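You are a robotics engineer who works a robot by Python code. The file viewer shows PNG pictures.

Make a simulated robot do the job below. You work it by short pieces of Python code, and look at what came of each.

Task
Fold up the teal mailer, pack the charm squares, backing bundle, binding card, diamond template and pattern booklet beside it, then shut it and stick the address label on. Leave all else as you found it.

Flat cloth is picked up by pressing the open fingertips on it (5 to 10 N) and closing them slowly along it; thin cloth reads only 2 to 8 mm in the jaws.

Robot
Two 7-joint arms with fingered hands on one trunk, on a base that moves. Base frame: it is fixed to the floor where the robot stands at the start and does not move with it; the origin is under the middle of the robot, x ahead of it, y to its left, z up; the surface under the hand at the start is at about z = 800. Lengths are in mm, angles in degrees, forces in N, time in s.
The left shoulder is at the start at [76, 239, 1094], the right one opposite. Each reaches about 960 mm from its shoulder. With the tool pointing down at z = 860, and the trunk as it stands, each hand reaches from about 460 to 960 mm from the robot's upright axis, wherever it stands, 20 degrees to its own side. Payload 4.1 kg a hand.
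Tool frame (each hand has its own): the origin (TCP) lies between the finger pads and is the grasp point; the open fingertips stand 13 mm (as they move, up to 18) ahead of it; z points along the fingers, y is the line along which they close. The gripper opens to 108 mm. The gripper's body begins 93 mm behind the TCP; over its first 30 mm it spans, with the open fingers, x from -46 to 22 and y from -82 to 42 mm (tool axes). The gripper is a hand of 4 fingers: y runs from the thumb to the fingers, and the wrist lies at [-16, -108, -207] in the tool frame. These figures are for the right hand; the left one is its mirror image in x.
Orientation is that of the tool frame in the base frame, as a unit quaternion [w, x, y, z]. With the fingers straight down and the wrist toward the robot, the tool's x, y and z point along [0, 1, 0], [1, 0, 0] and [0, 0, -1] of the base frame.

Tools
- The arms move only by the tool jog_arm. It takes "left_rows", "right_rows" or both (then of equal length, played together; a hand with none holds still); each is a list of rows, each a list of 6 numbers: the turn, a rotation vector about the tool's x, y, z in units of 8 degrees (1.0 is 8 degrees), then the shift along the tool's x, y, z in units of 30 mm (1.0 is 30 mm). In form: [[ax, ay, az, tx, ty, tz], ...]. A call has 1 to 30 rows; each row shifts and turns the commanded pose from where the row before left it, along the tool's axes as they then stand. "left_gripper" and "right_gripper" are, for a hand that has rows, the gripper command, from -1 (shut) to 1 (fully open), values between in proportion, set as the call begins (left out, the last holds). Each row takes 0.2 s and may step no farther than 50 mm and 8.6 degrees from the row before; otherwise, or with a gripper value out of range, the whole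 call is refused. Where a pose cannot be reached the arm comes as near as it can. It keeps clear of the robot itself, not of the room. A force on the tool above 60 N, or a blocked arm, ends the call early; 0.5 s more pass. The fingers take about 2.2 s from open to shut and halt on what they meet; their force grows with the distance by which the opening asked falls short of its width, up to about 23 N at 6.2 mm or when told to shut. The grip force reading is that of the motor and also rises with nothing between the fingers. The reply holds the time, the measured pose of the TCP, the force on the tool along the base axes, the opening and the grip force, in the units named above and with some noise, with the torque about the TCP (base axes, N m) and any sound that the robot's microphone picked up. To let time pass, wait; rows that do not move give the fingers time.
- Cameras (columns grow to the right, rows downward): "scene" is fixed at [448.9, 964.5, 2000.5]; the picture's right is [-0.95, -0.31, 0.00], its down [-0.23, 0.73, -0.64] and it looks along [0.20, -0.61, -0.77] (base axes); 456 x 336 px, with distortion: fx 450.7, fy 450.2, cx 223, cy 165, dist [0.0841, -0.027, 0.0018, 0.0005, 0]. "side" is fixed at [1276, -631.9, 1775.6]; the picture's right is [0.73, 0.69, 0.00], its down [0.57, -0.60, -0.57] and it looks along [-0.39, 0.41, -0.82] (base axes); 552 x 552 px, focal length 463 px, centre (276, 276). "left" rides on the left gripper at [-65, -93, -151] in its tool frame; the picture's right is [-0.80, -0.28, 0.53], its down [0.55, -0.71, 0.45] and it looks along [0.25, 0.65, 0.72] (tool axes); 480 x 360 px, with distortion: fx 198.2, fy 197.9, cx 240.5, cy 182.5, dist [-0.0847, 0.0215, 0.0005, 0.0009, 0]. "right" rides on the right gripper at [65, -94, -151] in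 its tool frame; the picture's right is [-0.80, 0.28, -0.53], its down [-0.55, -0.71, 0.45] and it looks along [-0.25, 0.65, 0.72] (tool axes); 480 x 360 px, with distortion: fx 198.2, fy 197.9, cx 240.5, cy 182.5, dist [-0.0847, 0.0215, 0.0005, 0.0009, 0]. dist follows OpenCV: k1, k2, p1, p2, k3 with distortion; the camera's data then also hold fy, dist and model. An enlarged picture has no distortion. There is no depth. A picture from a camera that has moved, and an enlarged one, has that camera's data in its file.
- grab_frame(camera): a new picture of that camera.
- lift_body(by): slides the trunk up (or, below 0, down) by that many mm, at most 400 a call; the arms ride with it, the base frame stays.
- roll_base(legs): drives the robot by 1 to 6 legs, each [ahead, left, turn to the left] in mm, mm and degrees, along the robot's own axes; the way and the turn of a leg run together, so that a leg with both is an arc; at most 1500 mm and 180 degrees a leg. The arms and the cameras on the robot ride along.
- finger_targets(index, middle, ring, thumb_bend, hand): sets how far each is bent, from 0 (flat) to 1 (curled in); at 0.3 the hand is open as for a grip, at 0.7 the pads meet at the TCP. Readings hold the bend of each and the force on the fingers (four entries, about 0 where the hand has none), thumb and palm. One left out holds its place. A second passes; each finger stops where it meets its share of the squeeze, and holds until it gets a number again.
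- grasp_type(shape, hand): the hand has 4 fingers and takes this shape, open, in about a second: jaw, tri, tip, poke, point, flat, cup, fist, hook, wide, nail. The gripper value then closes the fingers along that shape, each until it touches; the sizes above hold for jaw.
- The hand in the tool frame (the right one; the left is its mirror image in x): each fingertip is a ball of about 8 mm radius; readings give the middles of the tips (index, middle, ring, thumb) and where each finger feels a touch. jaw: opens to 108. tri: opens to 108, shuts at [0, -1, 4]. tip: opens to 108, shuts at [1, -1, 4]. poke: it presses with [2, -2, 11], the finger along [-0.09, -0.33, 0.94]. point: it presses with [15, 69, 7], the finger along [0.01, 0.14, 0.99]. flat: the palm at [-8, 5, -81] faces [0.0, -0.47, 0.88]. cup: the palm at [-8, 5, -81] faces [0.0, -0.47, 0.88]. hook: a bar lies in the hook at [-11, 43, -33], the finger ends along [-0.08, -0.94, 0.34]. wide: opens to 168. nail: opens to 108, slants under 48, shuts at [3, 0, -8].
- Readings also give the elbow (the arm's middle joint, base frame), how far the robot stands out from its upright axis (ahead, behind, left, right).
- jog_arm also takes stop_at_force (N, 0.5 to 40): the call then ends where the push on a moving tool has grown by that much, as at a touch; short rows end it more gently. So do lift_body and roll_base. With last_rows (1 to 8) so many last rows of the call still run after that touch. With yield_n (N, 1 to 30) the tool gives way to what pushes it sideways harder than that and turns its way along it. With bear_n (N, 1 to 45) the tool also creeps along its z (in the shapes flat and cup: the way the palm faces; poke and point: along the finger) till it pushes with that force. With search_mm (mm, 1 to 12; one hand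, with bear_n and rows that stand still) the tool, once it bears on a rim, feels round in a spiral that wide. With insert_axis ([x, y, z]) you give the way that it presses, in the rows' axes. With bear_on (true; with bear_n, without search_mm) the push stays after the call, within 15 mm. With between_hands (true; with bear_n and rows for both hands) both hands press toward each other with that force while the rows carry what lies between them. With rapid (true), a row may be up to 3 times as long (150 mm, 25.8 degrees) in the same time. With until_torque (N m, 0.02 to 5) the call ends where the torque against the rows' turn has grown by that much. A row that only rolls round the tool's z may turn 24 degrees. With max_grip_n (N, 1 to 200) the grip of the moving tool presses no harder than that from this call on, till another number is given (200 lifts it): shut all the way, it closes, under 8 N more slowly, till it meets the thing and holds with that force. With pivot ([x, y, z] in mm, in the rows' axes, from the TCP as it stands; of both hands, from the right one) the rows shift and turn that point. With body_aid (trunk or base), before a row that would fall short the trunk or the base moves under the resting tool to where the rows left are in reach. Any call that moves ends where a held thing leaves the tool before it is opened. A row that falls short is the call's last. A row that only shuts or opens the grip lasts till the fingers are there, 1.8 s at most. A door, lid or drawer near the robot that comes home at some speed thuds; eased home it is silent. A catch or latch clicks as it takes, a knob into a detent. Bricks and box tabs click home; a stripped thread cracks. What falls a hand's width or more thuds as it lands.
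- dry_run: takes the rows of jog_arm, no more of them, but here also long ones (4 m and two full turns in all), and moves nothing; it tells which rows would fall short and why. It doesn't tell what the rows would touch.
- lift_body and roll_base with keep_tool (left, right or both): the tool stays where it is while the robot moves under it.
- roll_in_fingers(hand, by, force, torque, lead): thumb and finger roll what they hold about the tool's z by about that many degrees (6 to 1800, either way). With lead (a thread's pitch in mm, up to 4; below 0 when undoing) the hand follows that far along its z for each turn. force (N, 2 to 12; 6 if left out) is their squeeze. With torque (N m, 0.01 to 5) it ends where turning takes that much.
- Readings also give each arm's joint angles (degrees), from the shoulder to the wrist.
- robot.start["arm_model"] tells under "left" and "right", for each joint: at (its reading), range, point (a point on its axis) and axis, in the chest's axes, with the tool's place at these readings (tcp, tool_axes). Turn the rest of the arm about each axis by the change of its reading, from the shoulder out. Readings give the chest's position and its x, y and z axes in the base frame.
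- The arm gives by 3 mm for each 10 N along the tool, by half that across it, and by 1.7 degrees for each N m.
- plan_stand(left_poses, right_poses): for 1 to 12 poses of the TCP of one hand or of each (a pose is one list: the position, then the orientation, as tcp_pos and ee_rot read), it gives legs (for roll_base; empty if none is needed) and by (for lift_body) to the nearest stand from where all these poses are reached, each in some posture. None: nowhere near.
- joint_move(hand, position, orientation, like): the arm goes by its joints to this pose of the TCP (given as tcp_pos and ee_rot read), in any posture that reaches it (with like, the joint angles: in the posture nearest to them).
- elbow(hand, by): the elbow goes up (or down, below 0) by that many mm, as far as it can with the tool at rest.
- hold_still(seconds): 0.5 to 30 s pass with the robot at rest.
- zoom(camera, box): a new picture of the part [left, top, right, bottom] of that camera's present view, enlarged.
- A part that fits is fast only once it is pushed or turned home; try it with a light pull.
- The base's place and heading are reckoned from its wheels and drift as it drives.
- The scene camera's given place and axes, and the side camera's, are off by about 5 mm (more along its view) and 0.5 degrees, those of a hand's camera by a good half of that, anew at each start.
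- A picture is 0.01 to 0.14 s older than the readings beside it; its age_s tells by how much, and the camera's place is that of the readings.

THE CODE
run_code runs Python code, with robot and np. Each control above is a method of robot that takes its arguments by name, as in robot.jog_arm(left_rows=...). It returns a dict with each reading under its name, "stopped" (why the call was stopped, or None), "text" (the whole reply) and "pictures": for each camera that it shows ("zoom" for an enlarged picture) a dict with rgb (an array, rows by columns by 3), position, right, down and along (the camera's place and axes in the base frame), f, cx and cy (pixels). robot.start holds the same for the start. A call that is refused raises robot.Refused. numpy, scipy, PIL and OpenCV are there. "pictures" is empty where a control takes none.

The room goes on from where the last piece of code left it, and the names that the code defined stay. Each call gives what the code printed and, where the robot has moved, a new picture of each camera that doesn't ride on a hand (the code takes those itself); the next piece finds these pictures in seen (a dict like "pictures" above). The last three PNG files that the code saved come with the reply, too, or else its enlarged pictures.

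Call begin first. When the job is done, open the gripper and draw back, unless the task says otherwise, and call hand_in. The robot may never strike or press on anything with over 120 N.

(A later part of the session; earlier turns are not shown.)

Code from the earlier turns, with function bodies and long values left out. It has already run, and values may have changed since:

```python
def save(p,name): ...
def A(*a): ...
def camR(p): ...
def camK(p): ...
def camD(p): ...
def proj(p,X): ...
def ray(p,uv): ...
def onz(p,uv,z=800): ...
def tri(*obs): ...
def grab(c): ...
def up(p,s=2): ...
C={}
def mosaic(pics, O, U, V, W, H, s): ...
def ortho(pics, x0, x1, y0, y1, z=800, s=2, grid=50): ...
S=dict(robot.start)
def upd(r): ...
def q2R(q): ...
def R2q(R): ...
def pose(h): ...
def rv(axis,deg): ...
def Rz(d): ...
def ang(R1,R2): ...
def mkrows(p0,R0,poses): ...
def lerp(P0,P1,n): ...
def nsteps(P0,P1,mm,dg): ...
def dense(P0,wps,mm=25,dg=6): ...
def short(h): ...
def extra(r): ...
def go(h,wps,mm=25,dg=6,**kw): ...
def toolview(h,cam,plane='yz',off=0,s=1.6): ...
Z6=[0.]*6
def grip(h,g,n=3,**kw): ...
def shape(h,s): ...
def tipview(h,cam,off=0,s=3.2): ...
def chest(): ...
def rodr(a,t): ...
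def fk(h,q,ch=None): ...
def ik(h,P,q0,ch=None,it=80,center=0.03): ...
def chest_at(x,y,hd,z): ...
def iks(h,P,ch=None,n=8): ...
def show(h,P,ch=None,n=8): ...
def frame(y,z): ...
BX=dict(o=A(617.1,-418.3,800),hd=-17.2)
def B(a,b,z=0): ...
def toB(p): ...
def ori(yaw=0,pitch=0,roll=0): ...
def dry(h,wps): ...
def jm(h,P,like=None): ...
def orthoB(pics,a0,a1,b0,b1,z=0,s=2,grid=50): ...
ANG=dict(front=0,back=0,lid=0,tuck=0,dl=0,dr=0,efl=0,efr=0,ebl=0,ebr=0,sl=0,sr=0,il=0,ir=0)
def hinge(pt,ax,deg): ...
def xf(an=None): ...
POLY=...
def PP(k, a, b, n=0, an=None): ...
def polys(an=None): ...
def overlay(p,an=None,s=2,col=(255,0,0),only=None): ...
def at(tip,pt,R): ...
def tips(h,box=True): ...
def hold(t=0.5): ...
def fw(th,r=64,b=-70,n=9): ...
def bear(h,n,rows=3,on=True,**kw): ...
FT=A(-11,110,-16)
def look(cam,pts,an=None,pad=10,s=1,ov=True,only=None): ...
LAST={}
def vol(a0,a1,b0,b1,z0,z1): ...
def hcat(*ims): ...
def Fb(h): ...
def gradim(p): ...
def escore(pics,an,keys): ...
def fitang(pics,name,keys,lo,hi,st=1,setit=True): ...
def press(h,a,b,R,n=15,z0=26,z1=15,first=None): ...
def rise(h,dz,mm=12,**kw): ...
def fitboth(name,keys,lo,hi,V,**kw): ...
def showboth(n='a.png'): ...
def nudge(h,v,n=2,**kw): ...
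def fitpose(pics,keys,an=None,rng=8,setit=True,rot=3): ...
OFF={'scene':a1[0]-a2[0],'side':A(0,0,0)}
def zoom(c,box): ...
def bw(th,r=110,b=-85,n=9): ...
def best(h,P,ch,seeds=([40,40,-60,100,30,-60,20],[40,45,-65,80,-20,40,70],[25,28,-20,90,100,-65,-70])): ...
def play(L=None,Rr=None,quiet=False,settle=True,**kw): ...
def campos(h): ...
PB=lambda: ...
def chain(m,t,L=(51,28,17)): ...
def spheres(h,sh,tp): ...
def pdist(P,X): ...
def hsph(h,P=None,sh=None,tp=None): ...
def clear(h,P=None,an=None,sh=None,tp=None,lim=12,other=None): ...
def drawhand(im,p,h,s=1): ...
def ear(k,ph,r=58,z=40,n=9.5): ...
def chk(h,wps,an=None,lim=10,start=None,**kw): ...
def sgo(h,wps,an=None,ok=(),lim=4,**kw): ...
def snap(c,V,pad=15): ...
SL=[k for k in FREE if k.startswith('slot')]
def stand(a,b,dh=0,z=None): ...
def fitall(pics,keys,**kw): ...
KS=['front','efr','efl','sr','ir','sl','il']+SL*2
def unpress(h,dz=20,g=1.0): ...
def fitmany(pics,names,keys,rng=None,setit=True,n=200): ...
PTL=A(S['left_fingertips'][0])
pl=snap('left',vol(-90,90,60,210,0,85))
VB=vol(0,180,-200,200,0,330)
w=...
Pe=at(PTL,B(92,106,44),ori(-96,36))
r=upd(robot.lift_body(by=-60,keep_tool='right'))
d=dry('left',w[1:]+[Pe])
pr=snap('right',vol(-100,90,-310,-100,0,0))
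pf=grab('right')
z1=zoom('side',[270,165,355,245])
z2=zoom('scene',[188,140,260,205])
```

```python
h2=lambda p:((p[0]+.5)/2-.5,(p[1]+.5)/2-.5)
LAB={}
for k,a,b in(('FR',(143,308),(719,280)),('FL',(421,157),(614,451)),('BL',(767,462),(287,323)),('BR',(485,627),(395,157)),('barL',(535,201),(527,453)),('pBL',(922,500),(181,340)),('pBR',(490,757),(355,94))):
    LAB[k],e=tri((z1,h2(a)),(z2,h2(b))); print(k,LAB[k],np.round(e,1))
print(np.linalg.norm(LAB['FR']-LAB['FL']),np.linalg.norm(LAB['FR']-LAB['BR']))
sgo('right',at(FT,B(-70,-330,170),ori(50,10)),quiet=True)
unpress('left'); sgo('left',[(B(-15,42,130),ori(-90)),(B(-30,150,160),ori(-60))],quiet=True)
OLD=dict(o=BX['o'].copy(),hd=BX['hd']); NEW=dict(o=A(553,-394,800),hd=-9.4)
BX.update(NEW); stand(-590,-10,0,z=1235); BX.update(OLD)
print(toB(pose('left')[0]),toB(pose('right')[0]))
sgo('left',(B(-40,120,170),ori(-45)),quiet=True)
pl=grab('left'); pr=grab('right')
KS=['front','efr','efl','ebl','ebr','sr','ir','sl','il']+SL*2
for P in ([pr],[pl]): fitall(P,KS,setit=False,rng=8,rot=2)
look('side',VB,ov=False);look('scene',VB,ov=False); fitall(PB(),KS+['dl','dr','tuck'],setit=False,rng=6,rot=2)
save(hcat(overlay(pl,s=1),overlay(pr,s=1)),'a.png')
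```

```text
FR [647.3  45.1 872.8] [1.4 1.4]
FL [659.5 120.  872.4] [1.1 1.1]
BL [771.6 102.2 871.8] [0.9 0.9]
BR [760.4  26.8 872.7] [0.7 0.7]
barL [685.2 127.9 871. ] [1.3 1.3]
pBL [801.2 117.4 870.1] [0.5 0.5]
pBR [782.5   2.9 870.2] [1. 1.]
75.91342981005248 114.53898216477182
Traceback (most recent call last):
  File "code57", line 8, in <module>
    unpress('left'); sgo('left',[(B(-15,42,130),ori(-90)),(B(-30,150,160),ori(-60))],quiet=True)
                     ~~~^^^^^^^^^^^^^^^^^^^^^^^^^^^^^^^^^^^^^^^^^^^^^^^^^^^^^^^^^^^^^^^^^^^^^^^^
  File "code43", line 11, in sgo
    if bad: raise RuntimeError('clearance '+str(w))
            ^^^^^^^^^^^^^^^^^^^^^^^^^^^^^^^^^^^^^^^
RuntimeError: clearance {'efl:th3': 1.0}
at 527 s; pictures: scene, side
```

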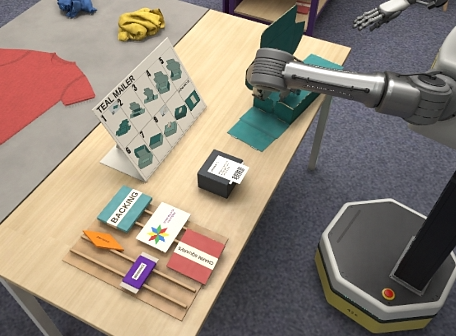

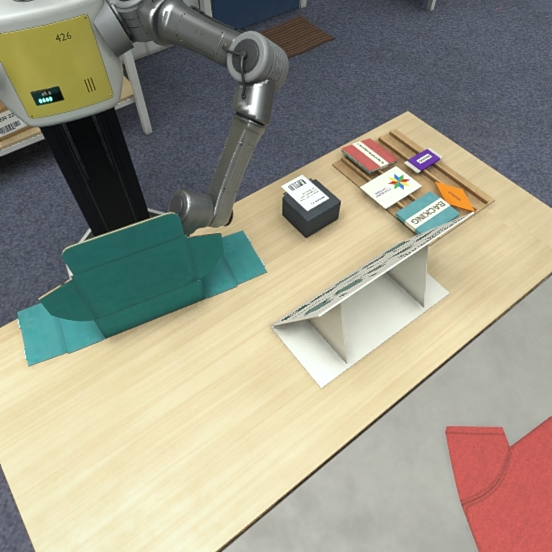

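```python
go('left',(B(-15,28,36),ori(-90)),mm=8,quiet=True)
sgo('left',[(B(-15,28,130),ori(-90)),(B(-30,150,160),ori(-60))],quiet=True)
OLD=dict(o=BX['o'].copy(),hd=BX['hd']); NEW=dict(o=A(553,-394,800),hd=-9.4)
# back off first so that the turn keeps the hands clear of the lid
r=upd(robot.roll_base(legs=[[-60,0,0]]))
BX.update(NEW); stand(-590,-10,0,z=1235); BX.update(OLD)
print(toB(pose('left')[0]),toB(pose('right')[0]))
sgo('left',(B(-40,120,170),ori(-45)),quiet=True)
sgo('right',at(FT,B(-70,-260,170),ori(50,10)),quiet=True)
pl=grab('left'); pr=grab('right')
KS=['front','efr','efl','ebl','ebr','sr','ir','sl','il']+SL*2
for P in ([pr],[pl]): fitall(P,KS,setit=False,rng=8,rot=2)
look('side',VB,ov=False);look('scene',VB,ov=False); fitall(PB(),KS+['dl','dr','tuck'],setit=False,rng=6,rot=2)
save(hcat(overlay(pl,s=1),overlay(pr,s=1)),'a.png')
```

```text
[-31.3, -301.8, -9.6] [-585.9   -6.9  432.1]
[-119.1  119.5  197.6] [-128.9 -444.7  170.1]
(array([ 610.2, -396.9,  800. ]), np.float64(-20.05), np.float64(0.483))
(array([ 611.3, -401.3,  800. ]), np.float64(-20.04), np.float64(0.457))
(array([ 608.2, -403.3,  800. ]), np.float64(-20.41), np.float64(0.317))
at 541 s; pictures: scene, side, a.png
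```

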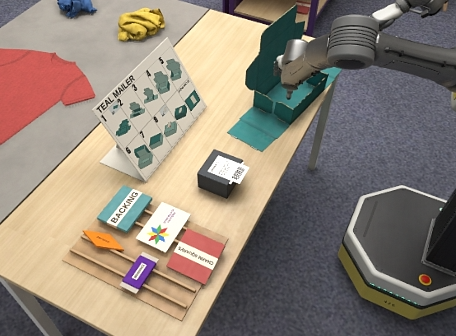

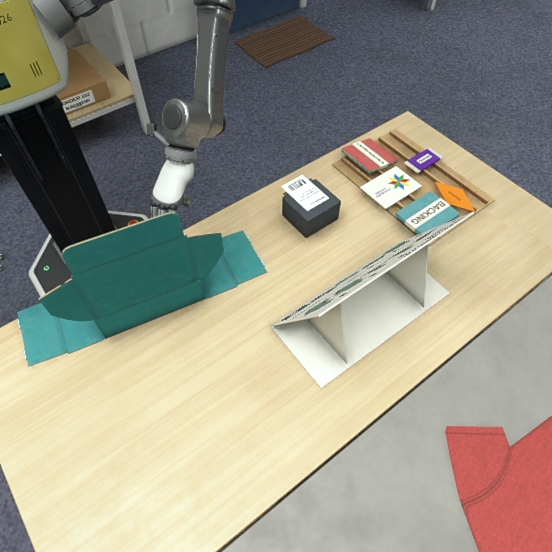

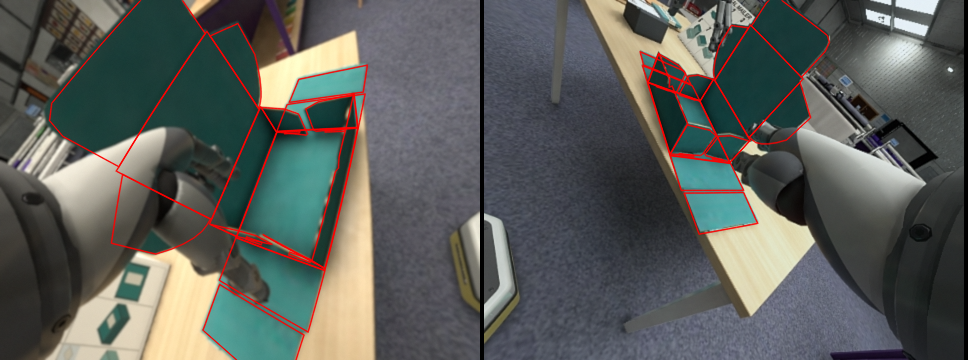

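```python
def shiftworld(d):
    d=A(d[0],d[1],0)
    for k in OFF: OFF[k]=OFF[k]+d
    for k in LAB: LAB[k]=LAB[k]+d
    TE['p']=TE['p']+d
TE=dict(p=A(489,-398,800),hd=-9.4)
shiftworld([2.5,4.2]); BX.update(o=A(610.7,-399.1,800),hd=-20.1); OLD=dict(BX); NEW=dict(o=A(554.5,-390,800),hd=-9.2)
grip('left',0.0,1)
P1=(B(-85.5,-2,45),ori(0,0)); BX.update(NEW); P2=(B(-85.5,-2,45),ori(0,0)); BX.update(OLD)
d=dry('left',[(B(-85,0,130),ori(0,0)),P1,P2]); print(d); assert d.startswith('every')
sgo('left',(B(-85,0,130),ori(0,0)),quiet=True); sgo('left',P1,mm=12); go('left',P1,mm=4)
grip('left',-1,8,max_grip_n=12); print(S['left_gripper_width'],S['left_finger forces'],Fb('left'))
go('left',(P2[0]+A(0,0,.5),P2[1]),mm=4,dg=1); BX.update(NEW)
grip('left',0.0,5,max_grip_n=200)
go('left',[(B(-85,0,130),ori(0,0)),(B(-40,120,170),ori(-45))],mm=15,quiet=True)
pl=grab('left'); pr=grab('right')
look('side',VB,ov=False);look('scene',VB,ov=False); fitall(PB(),KS+['dl','dr','tuck'],rng=12,rot=4)
for P in ([pr],[pl]): fitall(P,KS,setit=False,rng=5,rot=2)
save(hcat(overlay(pl,s=1),overlay(pr,s=1)),'a.png'); showboth('b.png')
```

```text
every row is in reach
left fingertips at the last pose, as now bent (base frame): [[504.0, -391.0, 842.0], [507.0, -372.0, 842.0], [511.0, -355.0, 846.0], [438.0, -368.0, 843.0]]
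L box [-84.5   0.4  46.4] Fb [ 0.4  0.7 -0.7] w 53.0 j [92, 34, -126, 118, 22, -58, 128] err 3.0mm 0.2deg
L box [-85.1  -2.6  44.1] Fb [ 0.  -0.3 -0.1] w 53.0 j [92, 34, -126, 118, 23, -58, 128] err 1.2mm 0.2deg
0.0 [6.8, 3.4, 2.5, 0.0, 12.7, 0.0] [-0.4  0.3 -1.2]
L box [-139.6  -29.9   46.5] Fb [ 0.3 -0.5 -0.2] w 0.0 j [91, 29, -123, 126, 28, -75, 140] err 1.4mm 0.4deg
(array([ 558.8, -386.4,  800. ]), np.float64(-7.75), np.float64(0.264))
(array([ 551.3, -384.6,  800. ]), np.float64(-7.32), np.float64(0.486))
(array([ 551.9, -391.8,  800. ]), np.float64(-6.93), np.float64(0.42))
at 563 s; pictures: scene, side, a.png, b.png
```

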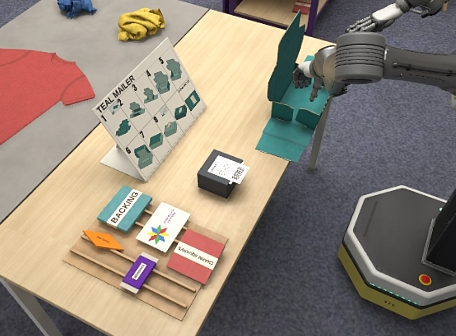

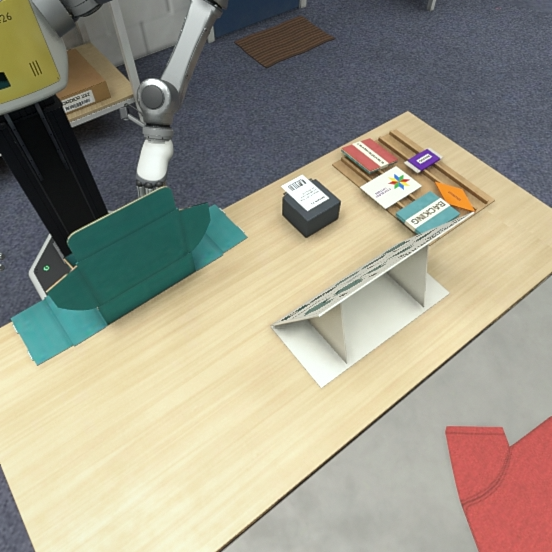

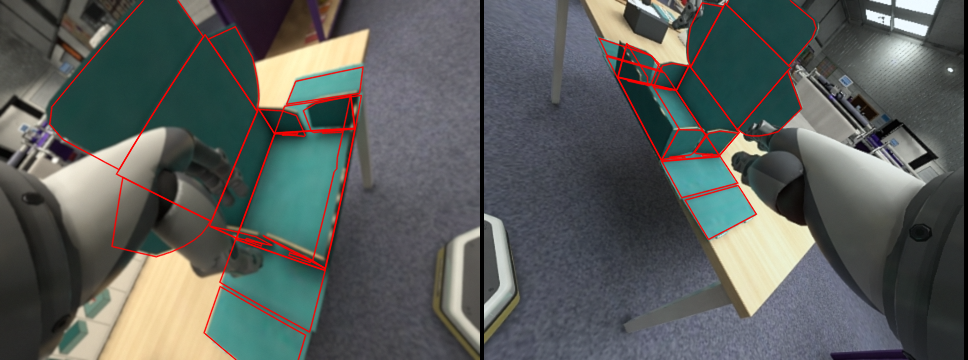

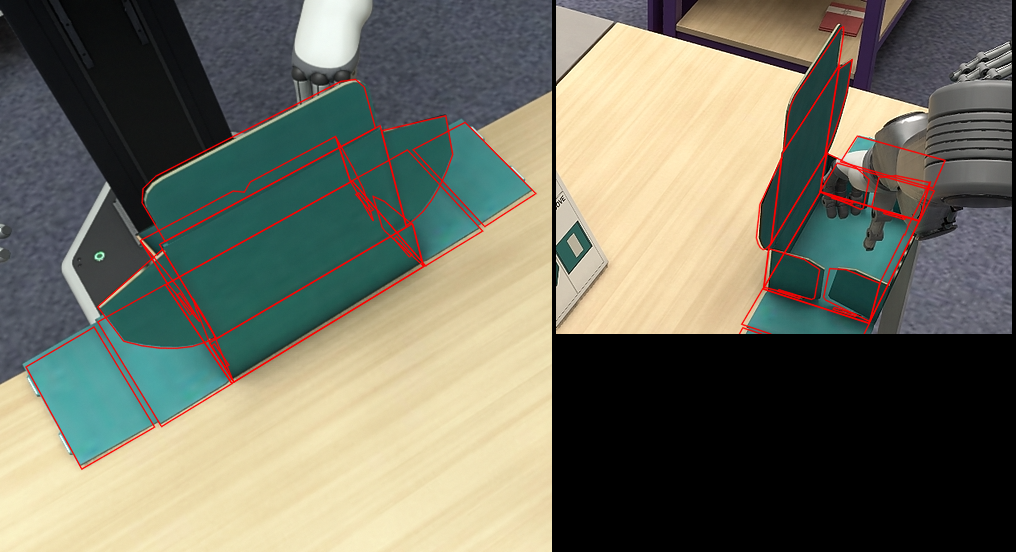

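```python
BX.update(o=A(552,-388,800),hd=-7.2)
FLAT=['sr','ir','sl','il']
fitall(PB(),FLAT,rng=4,rot=1.5,setit=False)
for P in ([pr],[pl]): fitall(P,FLAT+SL,setit=False,rng=4,rot=1.5)
ANG['front']=82
fitmany(PB(),['back','lid'],['dl','dr','tuck'],rng=[5,4]); fitmany([LAST['scene'],pl,pr],['front'],['front','efl','efr'],rng=[10])
def edge_a(b):
    u=Rz(TE['hd'])@A(1,0,0); p0=B(0,b); d=Rz(BX['hd'])@A(1,0,0); return ((TE['p']-p0)@u)/(d@u)
print([ (b,round(edge_a(b),1)) for b in (-297,-127,127,297)])
save(hcat(overlay(pl,s=1),overlay(pr,s=1)),'a.png')
```

```text
(array([ 552.8, -385.5,  800. ]), np.float64(-7.44), np.float64(0.29))
(array([ 555.2, -384.9,  800. ]), np.float64(-7.19), np.float64(0.451))
(array([ 556.9, -390.8,  800. ]), np.float64(-6.91), np.float64(0.406))
{'back': 88.3, 'lid': 0.4} 0.5
{'front': 83.4} 0.48
[(-297, np.float64(-70.2)), (-127, np.float64(-63.7)), (127, np.float64(-53.9)), (297, np.float64(-47.4))]
at 563 s; pictures: a.png
```

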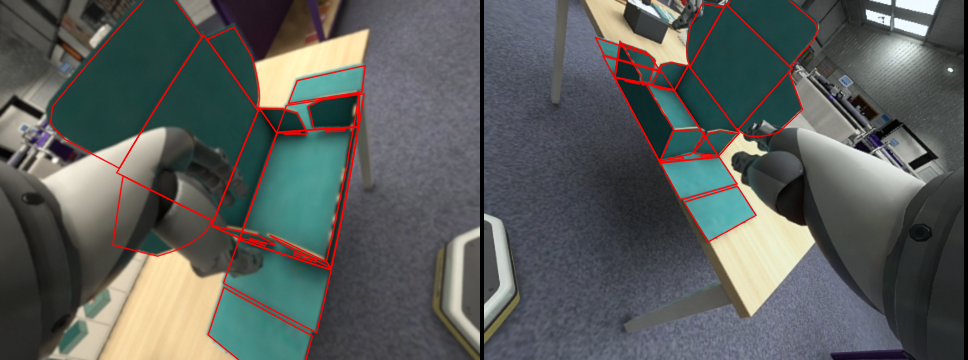

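```python
BX.update(o=A(554,-387,800),hd=-7.2)
def boxdist(W,c,R,hs):
    q=np.abs((W-c)@R)-hs; return np.linalg.norm(np.maximum(q,0),axis=1)+np.minimum(q.max(1),0)
def obstacles():
    Rt=Rz(TE['hd']); ob={'table':(TE['p']+Rt@A(350,290,-15),Rt,A(350,760,15))}
    if 'label' not in GONE: ob['label']=((LAB['FR']+LAB['BL'])/2,Rt,A(58,38,1))
    ob['printer']=((LAB['pBL']+LAB['pBR'])/2+Rt@A(-60,0,-35),Rt,A(62,60,36))
    U=C['TR']-C['TL'];V=C['BL']-C['TL']; Rc=np.c_[U/np.linalg.norm(U),V/np.linalg.norm(V),np.cross(U,V)/np.linalg.norm(np.cross(U,V))]
    ob['card']=(C['TL']+U/2+V/2,Rc,A(215,155,6))
    return ob
GONE=set()
def clear(h,P=None,an=None,sh=None,tp=None,lim=12,other=None):
    N,X,r=hsph(h,P,sh,tp); T=xf(an); out=[]
    for k,poly in POLY.items():
        Xi=(X-T[k][:3,3])@T[k][:3,:3]; d=pdist(poly,Xi)-r; i=d.argmin()
        if d[i]<lim: out.append('%s:%s %.0f'%(k,N[i],d[i]))
    W=BX['o']+X@Rz(BX['hd']).T
    for k,o in obstacles().items():
        d=boxdist(W,*o)-r; i=d.argmin()
        if d[i]<(lim if k=='table' else max(lim,20)): out.append('%s:%s %.0f'%(k,N[i],d[i]))
    if other is not None:
        N2,X2,r2=other; D=np.linalg.norm(X[:,None]-X2[None],axis=2)-r[:,None]-r2[None]; i,j=np.unravel_index(D.argmin(),D.shape)
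        if D[i,j]<25: out.append('HAND %s-%s %.0f'%(N[i],N2[j],D[i,j]))
    return out
sgo('left',(B(-90,230,170),ori(-45,10)),quiet=True); shape('left','flat'); FTL=A(S['left_fingertips'][1]); print(S['left_fingertips'])
shape('right','jaw'); grip('right',0.5,4)
sgo('right',[(B(-10,-170,135),ori(85)),(B(-8,-42,125),ori(90,1)),(B(-8,-42,40),ori(90,1))],quiet=True)
press('right',-8,-42,ori(90,1),20); print(tips('right'))
def sidept(s,th,ph,a,d=55,n=9.5):
    g=1 if s=='l' else -1
    return B(*PP('i'+s,a,g*(217+d),-n,{'s'+s:th,'i'+s:ph}))
SA=[(12,8,-62,-35,40),(28,20,-45,-55,36),(50,26,-30,-68,32),(70,28,-20,-78,26),(88,30,-15,-85,20),(90,55,-12,-88,12),(90,80,-12,-90,6),(90,100,-12,-90,0),(90,118,-12,-90,-8)]
w=[at(FTL,B(-125,285,90),ori(-30,30)),at(FTL,B(-115,285,-16),ori(-25,42)),at(FTL,B(-67,272,-16),ori(-25,42))]
print(chk('left',w)); wa=[at(FTL,sidept('l',th,ph,a),ori(yw,pt)) for th,ph,a,yw,pt in SA]
print(dry('left',w+wa))
for (th,ph,*_),P in zip(SA,wa): print(th,ph,clear('left',P,dict(sl=th,il=ph),other=hsph('right')))
```

```text
[[-12.1, 100.2, -21.1], [12.2, 107.2, -13.2], [33.4, 99.0, -18.8], [-14.5, 52.3, -28.1]]
R p=[ 541.4 -428.6  814.8] F=[-2.5 -2.4 20.3] w=77.3 j=[82, 40, -106, 98, 111, -22, -39] [5.8, 2.0, 0.0, 0.0, 12.6, 0.1]
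[[-16.3   3.3  11.8]
 [  2.8   1.9  11.2]
 [ 20.9   6.2  15.1]
 [ -3.  -91.2  12.1]]
{'il:mid3': -2.0, 'il:ring2': -4.0, 'table:ring3': 9.0}
every row is in reach
left fingertips at the last pose, as now bent (base frame): [[530.0, -310.0, 880.0], [552.0, -326.0, 877.0], [575.0, -321.0, 883.0], [533.0, -265.0, 895.0]]
12 8 ['il:mid3 -9']
28 20 ['il:mid3 -7']
50 26 ['il:mid3 -3']
70 28 ['il:mid3 -0']
88 30 ['il:mid3 2']
90 55 ['il:mid3 5']
90 80 ['il:mid3 8']
90 100 ['il:th3 7']
90 118 ['efl:th3 2', 'sl:th3 3', 'il:th3 -2']
at 579 s; pictures: scene, side
```

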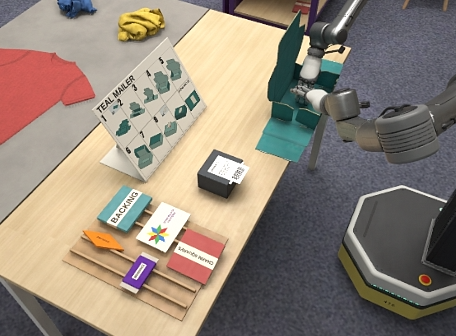

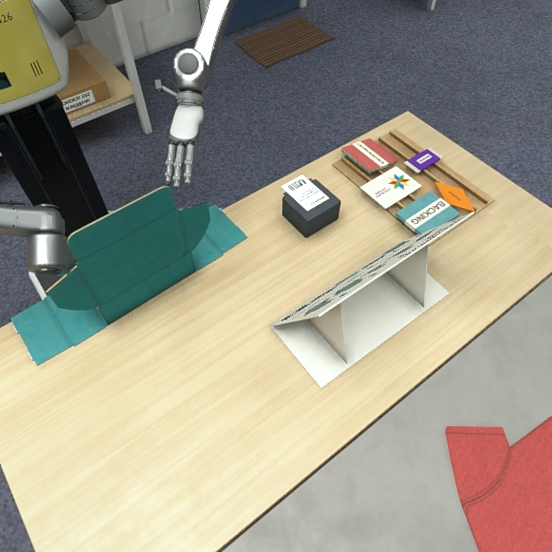

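```python
print(S['left_fingertips']); FTL=A(S['left_fingertips'][1])
Rp=ori(-22,28)
sgo('left',[at(FTL,B(-130,150,110),ori(-30,22)),at(FTL,B(-122,75,58),Rp)],quiet=True)
for a in (-103,-97,-94,-92,-90):
    go('left',at(FTL,B(a,75,58),Rp),mm=3,quiet=True); f=sum(S['left_finger forces'][:3]); print(a,tips('left')[1],f)
    if f>1.5: break
go('left',at(FTL,B(-125,75,58),Rp),mm=6,quiet=True); ANG['front']=88
FTL=A(S['left_fingertips'][1]); print(FTL)
w=[at(FTL,B(-125,270,60),ori(-25,32)),at(FTL,B(-115,280,-16),ori(-25,42)),at(FTL,B(-67,272,-16),ori(-25,42))]
print(chk('left',w)); sgo('left',w[:2],quiet=True); FTL=A(S['left_fingertips'][1]); print(FTL)
go('left',at(FTL,B(-67,272,-16),ori(-25,42)),mm=8); print(tips('left'))
wa=[at(FTL,sidept('l',th,ph,a),ori(yw,pt)) for th,ph,a,yw,pt in SA]
go('left',[at(FTL,B(-66,272,10),ori(-27,41))]+wa[:2],mm=6,dg=4); print(S['left_finger forces'])
VL=vol(-90,90,50,310,0,170)
look('side',VL,ov=False);look('scene',VL,ov=False); ANG.update(sl=28,il=20); fitmany(PB(),['sl','il'],['sl','il'],rng=[20,25]); showboth()
```

```text
[[-12.4, 100.1, -22.4], [12.3, 113.7, -21.4], [34.7, 105.3, -25.6], [-14.4, 53.9, -29.6]]
-103 [-100.1   75.9   57.3] 0.1
-97 [-96.6  72.   59.4] 0.6
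-94 [-94.1  75.   60. ] 1.4
-92 [-93.4  75.8  60.8] 2.6
[ 13.  113.4 -21.2]
{'il:mid3': 8.0, 'il:ring2': 4.0, 'table:ring3': 9.0}
[ 11.7 114.4 -20.1]
L box [-134.8  291.7 -107.5] Fb [-0.4 -0.3 -0.3] w 0.0 j [30, 62, -107, 87, -87, -66, 160] err 2.0mm 0.3deg
[[ -86.   255.9  -23.7]
 [ -64.9  272.7  -16. ]
 [ -64.7  298.   -18.1]
 [-122.4  270.4  -49.3]]
L box [-121.4  304.   -39. ] Fb [-0.   1.1 -1.6] w 0.0 j [64, 62, -146, 92, -88, -72, 172] err 40.1mm 13.3deg
[0.0, 0.8, 0.1, 0.0, 0.0, 0.1]
{'sl': 20.3, 'il': 8.4} 0.42
at 602 s; pictures: scene, side, a.png
```

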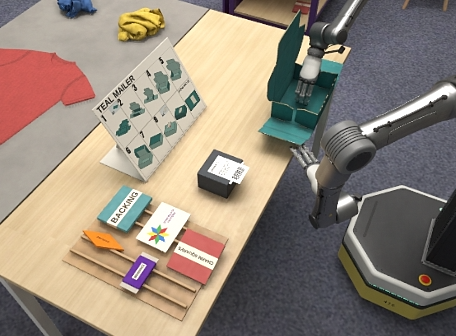

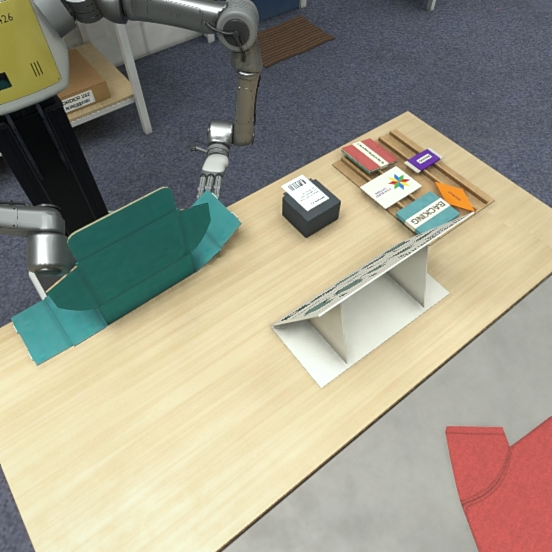

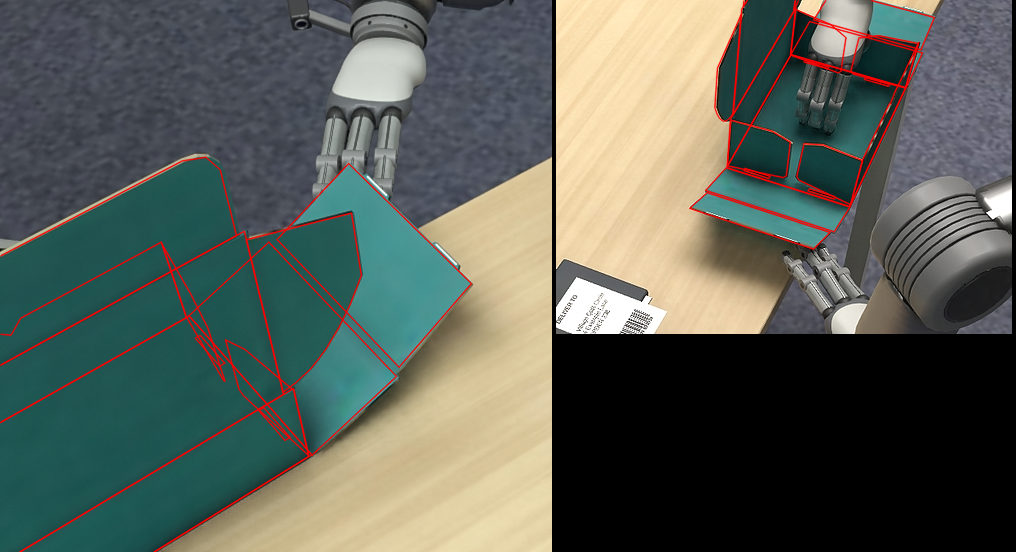

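```python
print(toB(S['left_elbow']))
r=upd(robot.elbow(hand='left',by=-200)); print(r['stopped'],extra(r),short('left'),toB(S['left_elbow']),S['left_finger forces'])
hold(); FTL=A(S['left_fingertips'][1]); print(tips('left'))
wa=[at(FTL,sidept('l',th,ph,a),ori(yw,pt)) for th,ph,a,yw,pt in SA]
def dryd(h,wps,mm=25,dg=8):
    if isinstance(wps,tuple): wps=[wps]
    for k in range(6):
        ps=dense(pose(h),wps,mm,dg)
        if len(ps)<=30: break
        mm*=1.4;dg*=1.4
    return robot.dry_run(**{h+'_rows':mkrows(*pose(h),ps)})['text'].split('\n')[0]
print(dryd('left',wa[1:]))
```

```text
[-237.5  521.9  380.8]
None [] L p=[471.7 -70.2 760.8] F=[-0.2  0.8 -1.1] w=0.0 j=[64, 62, -146, 92, -88, -72, 172] [-237.5  521.9  380.8] [0.0, 0.8, 0.1, 0.0, 0.1, 0.0]
[[ -81.4  251.3   40.7]
 [ -56.2  260.2   46.4]
 [ -49.1  285.7   47.3]
 [-113.7  276.8   17.3]]
left hand would fall short: row 1, 2, 3, 4, 5, 6, 7, 8, 9, 10 (row 1: joint 3, 7 at its end (1 is at the shoulder); short by 17.0 mm and 6.0 degrees; another posture of the arm reaches the last pose; with body_aid the robot looks for a place from which the rows are in reach)
at 603 s; pictures: scene, side
```

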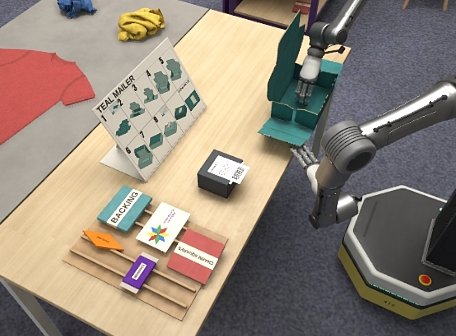

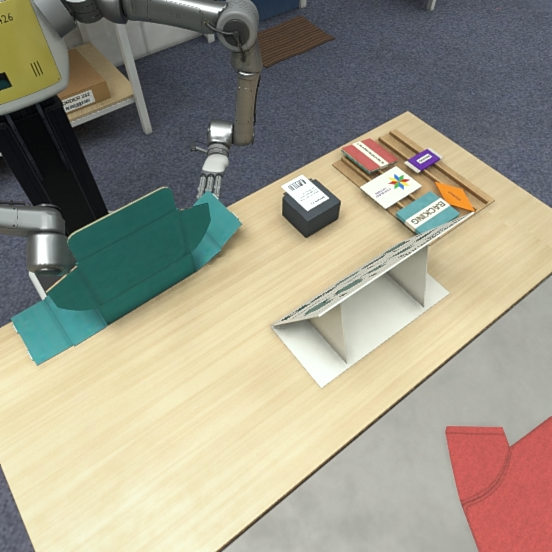

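```python
print(robot.dry_run(left_rows=[Z6])['text']); print(tips('left',False)); print(r['text'][:300]); 
P=at(FTL,B(-56,260,46),ori(-28,36))
print(dryd('left',P)); print(np.round(Rz(-BX['hd'])@pose('left')[1],2).tolist())
show('left',pose('left'))
```

```text
every row is in reach
left fingertips at the last pose, as now bent (base frame): [[504.0, -128.0, 841.0], [530.0, -122.0, 846.0], [541.0, -98.0, 847.0], [476.0, -98.0, 817.0]]
[[ 504.7 -127.5  840.7]
 [ 530.8 -121.8  846.4]
 [ 541.1  -97.4  847.3]
 [ 475.9  -98.1  817.3]]
time: 602.6
left_tcp_pos: [471.7, -70.2, 760.8]
left_ee_rot: [0.306, 0.885, 0.329, 0.12]
left_contact_force: [-0.2, 0.8, -1.1]
left_moment: [-0.01, 0.08, 0.05]
left_gripper_width: 0.0
left_finger_force: 0.1
left_shape: flat
left_bend: [0.01, 0.0, 0.0, 0.7]
left_finger forces: [0.0, 0.8, 0.1, 0.0, 0.
every row is in reach
[[0.67, 0.58, 0.47], [0.74, -0.53, -0.41], [0.01, 0.62, -0.78]]
   [-9, 65, -43, 113, 51, 16, -10] margin 31 elbow [ 112.  260. 1053.]
   [7, 73, -52, 97, -143, -27, -162] margin 10 elbow [ 185.  267. 1100.]
   [-17, 48, -24, 98, -24, 22, 54] margin 46 elbow [ 48. 205. 974.]
   [-13, 58, -36, 107, 20, 15, 16] margin 37 elbow [  81.  242. 1019.]
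at 603 s; pictures: scene, side
```

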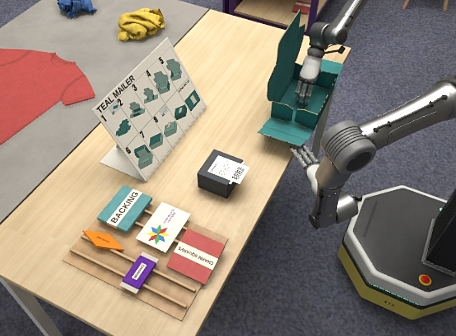

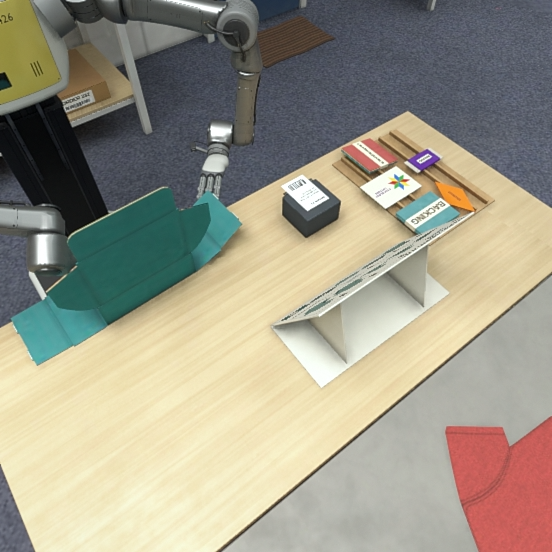

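```python
go('left',[at(FTL,B(-62,268,25),ori(-28,38)),at(FTL,B(-68,272,-16),ori(-25,42)),at(FTL,B(-150,290,-16),ori(-25,42))],mm=10)
P=at(FTL,B(-260,330,120),ori(-25,30)); go('left',P)
show('left',P)
q,e,_=ik('left',P,[-13,58,-36,107,20,15,16]); print(q,e)
jm('left',P,q); hold()
FTL=A(S['left_fingertips'][1]); print(FTL)
w=[at(FTL,B(-115,280,-16),ori(-25,42)),at(FTL,B(-67,272,-16),ori(-25,42)),at(FTL,B(-66,272,10),ori(-27,41))]
wa=[at(FTL,sidept('l',th,ph,a),ori(yw,pt)) for th,ph,a,yw,pt in SA]
print(dryd('left',w+wa))
```

```text
L box [-220.2  310.6 -106.3] Fb [-0.8 -0.   0.5] w 0.0 j [30, 63, -121, 91, -87, -79, 158] err 0.9mm 0.3deg
L box [-345.7  357.2   47. ] Fb [0.2 0.1 0. ] w 0.0 j [28, 95, -124, 124, -98, -68, 149] err 0.5mm 0.5deg
   [-11, 98, -78, 124, -101, -57, 152] margin 20 elbow [ 124.  303. 1254.]
   [-58, 23, 17, 123, -69, 38, 91] margin 8 elbow [-225.   81. 1036.]
   [-62, 38, 3, 126, -44, 19, 68] margin 4 elbow [-210.  159. 1100.]
[-61.8  36.    5.  125.1 -49.5  22.2  73.2] 3.939957464431663e-13
L p=[255.4  10.5 846.8] F=[ 0.9 -0.1  1. ] w=0.0 j=[-62, 35, 5, 125, -50, 23, 74]
[ 11.9 110.7 -17. ]
every row is in reach
at 615 s; pictures: scene, side
```

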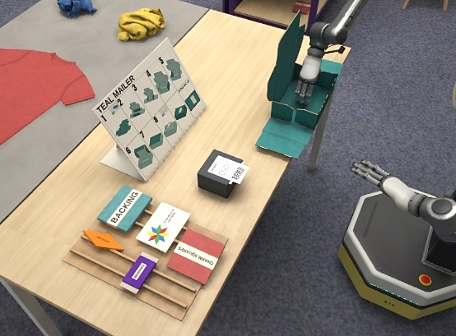

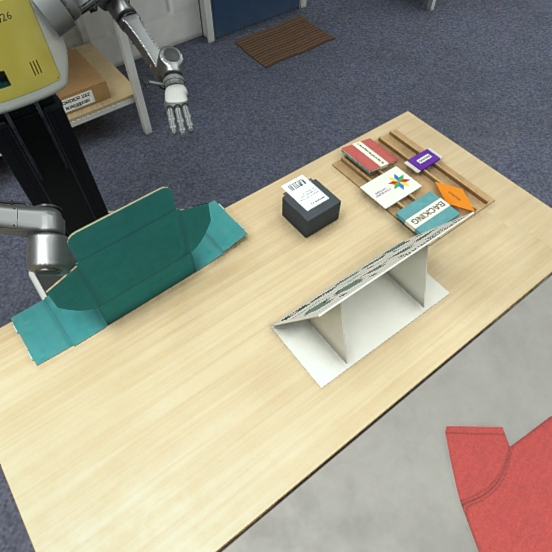

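```python
def go(h,wps,mm=25,dg=6,guard=True,**kw):
    if isinstance(wps,tuple): wps=[wps]
    if guard:
        d=dryd(h,wps)
        if not d.startswith('every'): raise RuntimeError(d)
    ps=dense(pose(h),wps,mm,dg)
    r=play(ps if h=='left' else None, ps if h=='right' else None,**kw)
    e=np.linalg.norm(pose(h)[0]-ps[-1][0])
    if guard and not r['stopped'] and (e>14 or ang(pose(h)[1],ps[-1][1])>5): raise RuntimeError('fell short by %.0f mm: %s'%(e,short(h)))
    return r
ANG.update(sl=6,il=3)
sgo('left',w[0],quiet=True); FTL=A(S['left_fingertips'][1])
go('left',at(FTL,B(-67,272,-12),ori(-25,42)),mm=8,quiet=True)
wa=[at(FTL,sidept('l',th,ph,a),ori(yw,pt)) for th,ph,a,yw,pt in SA]
go('left',[at(FTL,B(-66,272,10),ori(-27,41))]+wa[:3],mm=6,dg=4); print(S['left_finger forces'])
go('left',wa[3:5],mm=6,dg=4); print(S['left_finger forces'],Fb('right'))
look('side',VL,ov=False);look('scene',VL,ov=False); ANG.update(sl=88,il=30); fitmany(PB(),['sl','il'],['sl','il'],rng=[15,25]); showboth(); save(overlay(grab('left'),s=1),'b.png')
```

```text
L box [-73.8 281.2  49.6] Fb [0.4 0.7 0.1] w 103.7 j [2, 56, -22, 91, -50, 49, 88] err 1.6mm 0.4deg
[0.0, 0.6, 0.0, 0.1, 0.0, 0.0]
L box [-36.1 207.1  89.5] Fb [ 0.7  1.6 -0.9] w 103.7 j [27, 58, -38, 88, -61, 58, 101] err 1.5mm 0.3deg
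[0.0, 1.6, 0.0, 0.0, 0.1, 0.1] [ 0.1 -1.  19.2]
{'sl': 89.6, 'il': 25.5} 0.26
at 632 s; pictures: scene, side, a.png, b.png
```

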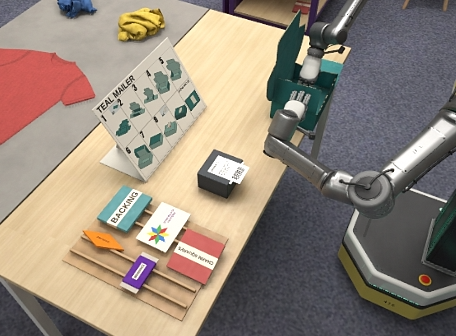

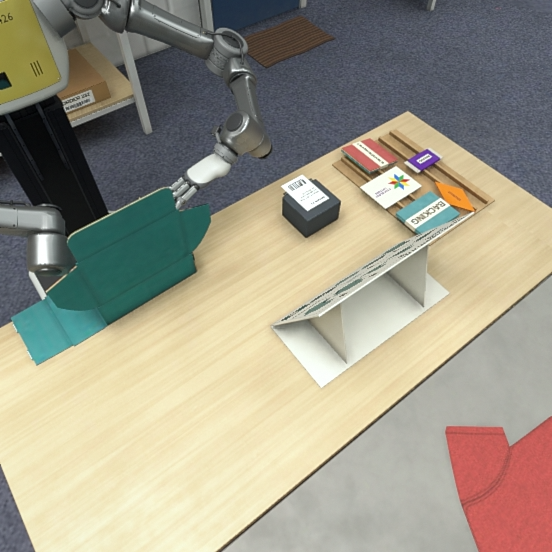

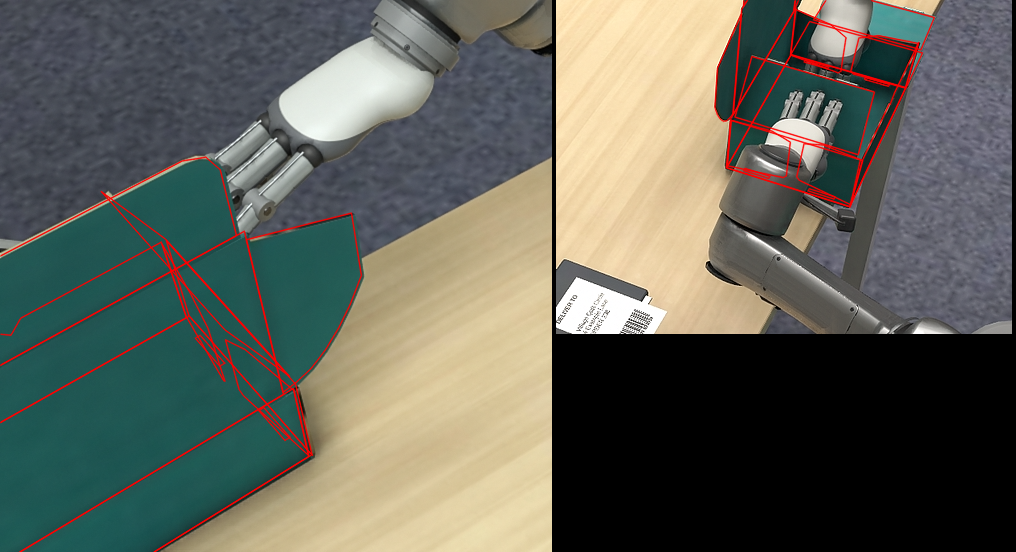

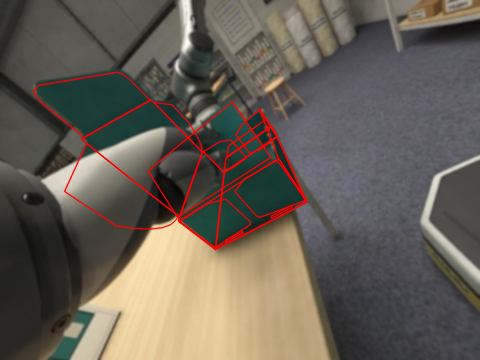

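```python
FTL=A(S['left_fingertips'][1])
for th,ph,a,yw,pt in SA[5:]:
    P=at(FTL,sidept('l',th,ph,a),ori(yw,pt))
    go('left',P,mm=6,dg=4,quiet=True); print(ph,tips('left')[1],Fb('left'),S['left_finger forces'],Fb('right'))
    if np.linalg.norm(Fb('left'))>10: break
look('side',VL,ov=False);look('scene',VL,ov=False); ANG.update(sl=90,il=115); showboth(); save(hcat(overlay(grab('left'),s=1),overlay(grab('right'),s=1)),'b.png')
```

```text
55 [-12.8  84.4 131.4] [0.3 0.7 1.4] [0.0, 1.8, 0.0, 0.1, 0.0, 0.0] [ 0.6 -0.8 19.9]
80 [-10.6  70.5 109.3] [-1.6  0.1  1.7] [0.0, 2.0, 0.0, 0.0, 0.0, 0.0] [-0.3 -0.2 19.4]
100 [-13.   66.7  91.1] [0.8 0.  1.2] [0.1, 1.8, 0.1, 0.1, 0.1, 0.0] [ 1.  -0.9 19.7]
118 [-11.1  66.6  76.1] [ 0.3  0.4 10.1] [0.0, 1.1, 0.0, 0.0, 9.3, 0.0] [-0.6 -0.2 21.7]
at 638 s; pictures: scene, side, a.png, b.png
```

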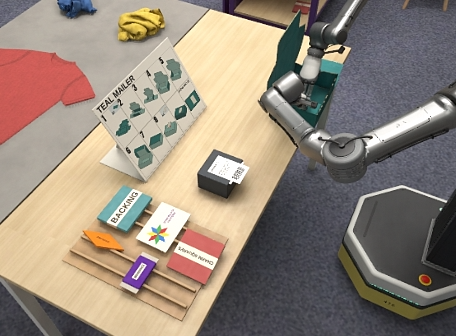

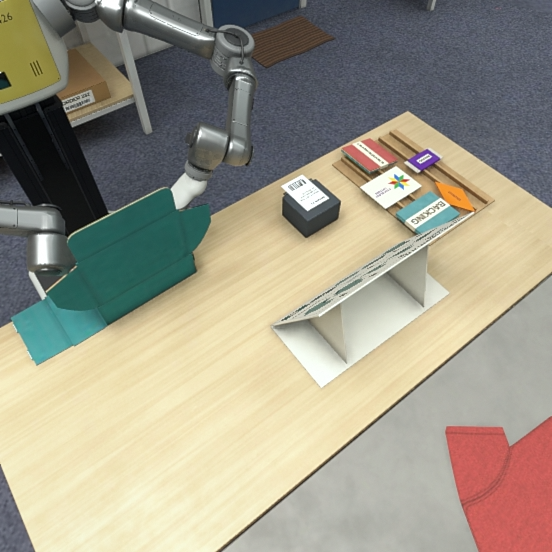

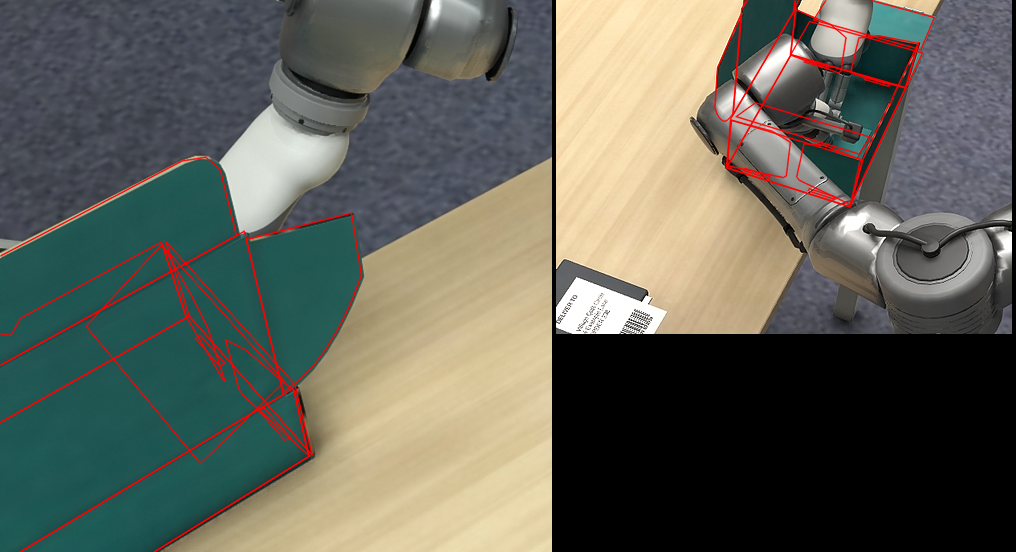

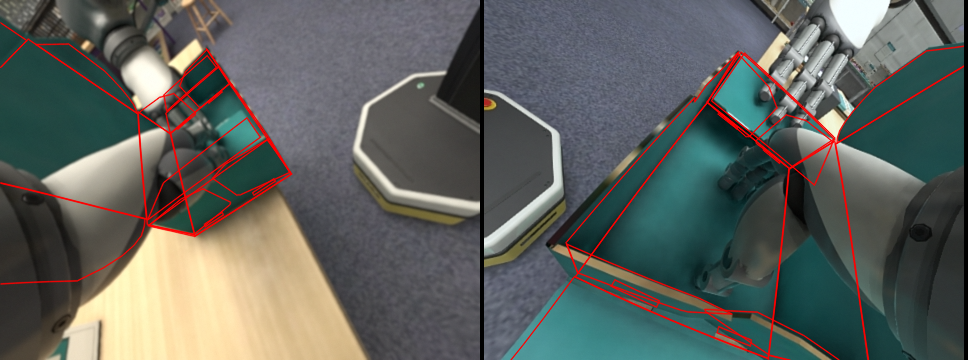

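```python
go('left',[at(FTL,B(-12,70,115),ori(-90,0)),at(FTL,B(-12,110,170),ori(-90,5)),at(FTL,B(-12,190,215),ori(-85,10))],mm=10,quiet=True)
look('side',VL,ov=False);look('scene',VL,ov=False); pl=grab('left'); ANG.update(sl=60,il=65); fitmany([pl,LAST['scene'],LAST['side']],['sl','il'],['sl','il'],rng=[20,25]); showboth(); save(overlay(pl),'b.png')
print(PP('il',0,297.5),PP('il',0,217),PP('sl',0,211))
```

```text
{'sl': 69.1, 'il': 54.1} 0.32
[  0.  112.6 152.5] [  0.  156.6  85.2] [  0.  157.3  79.2]
at 643 s; pictures: scene, side, a.png, b.png
```

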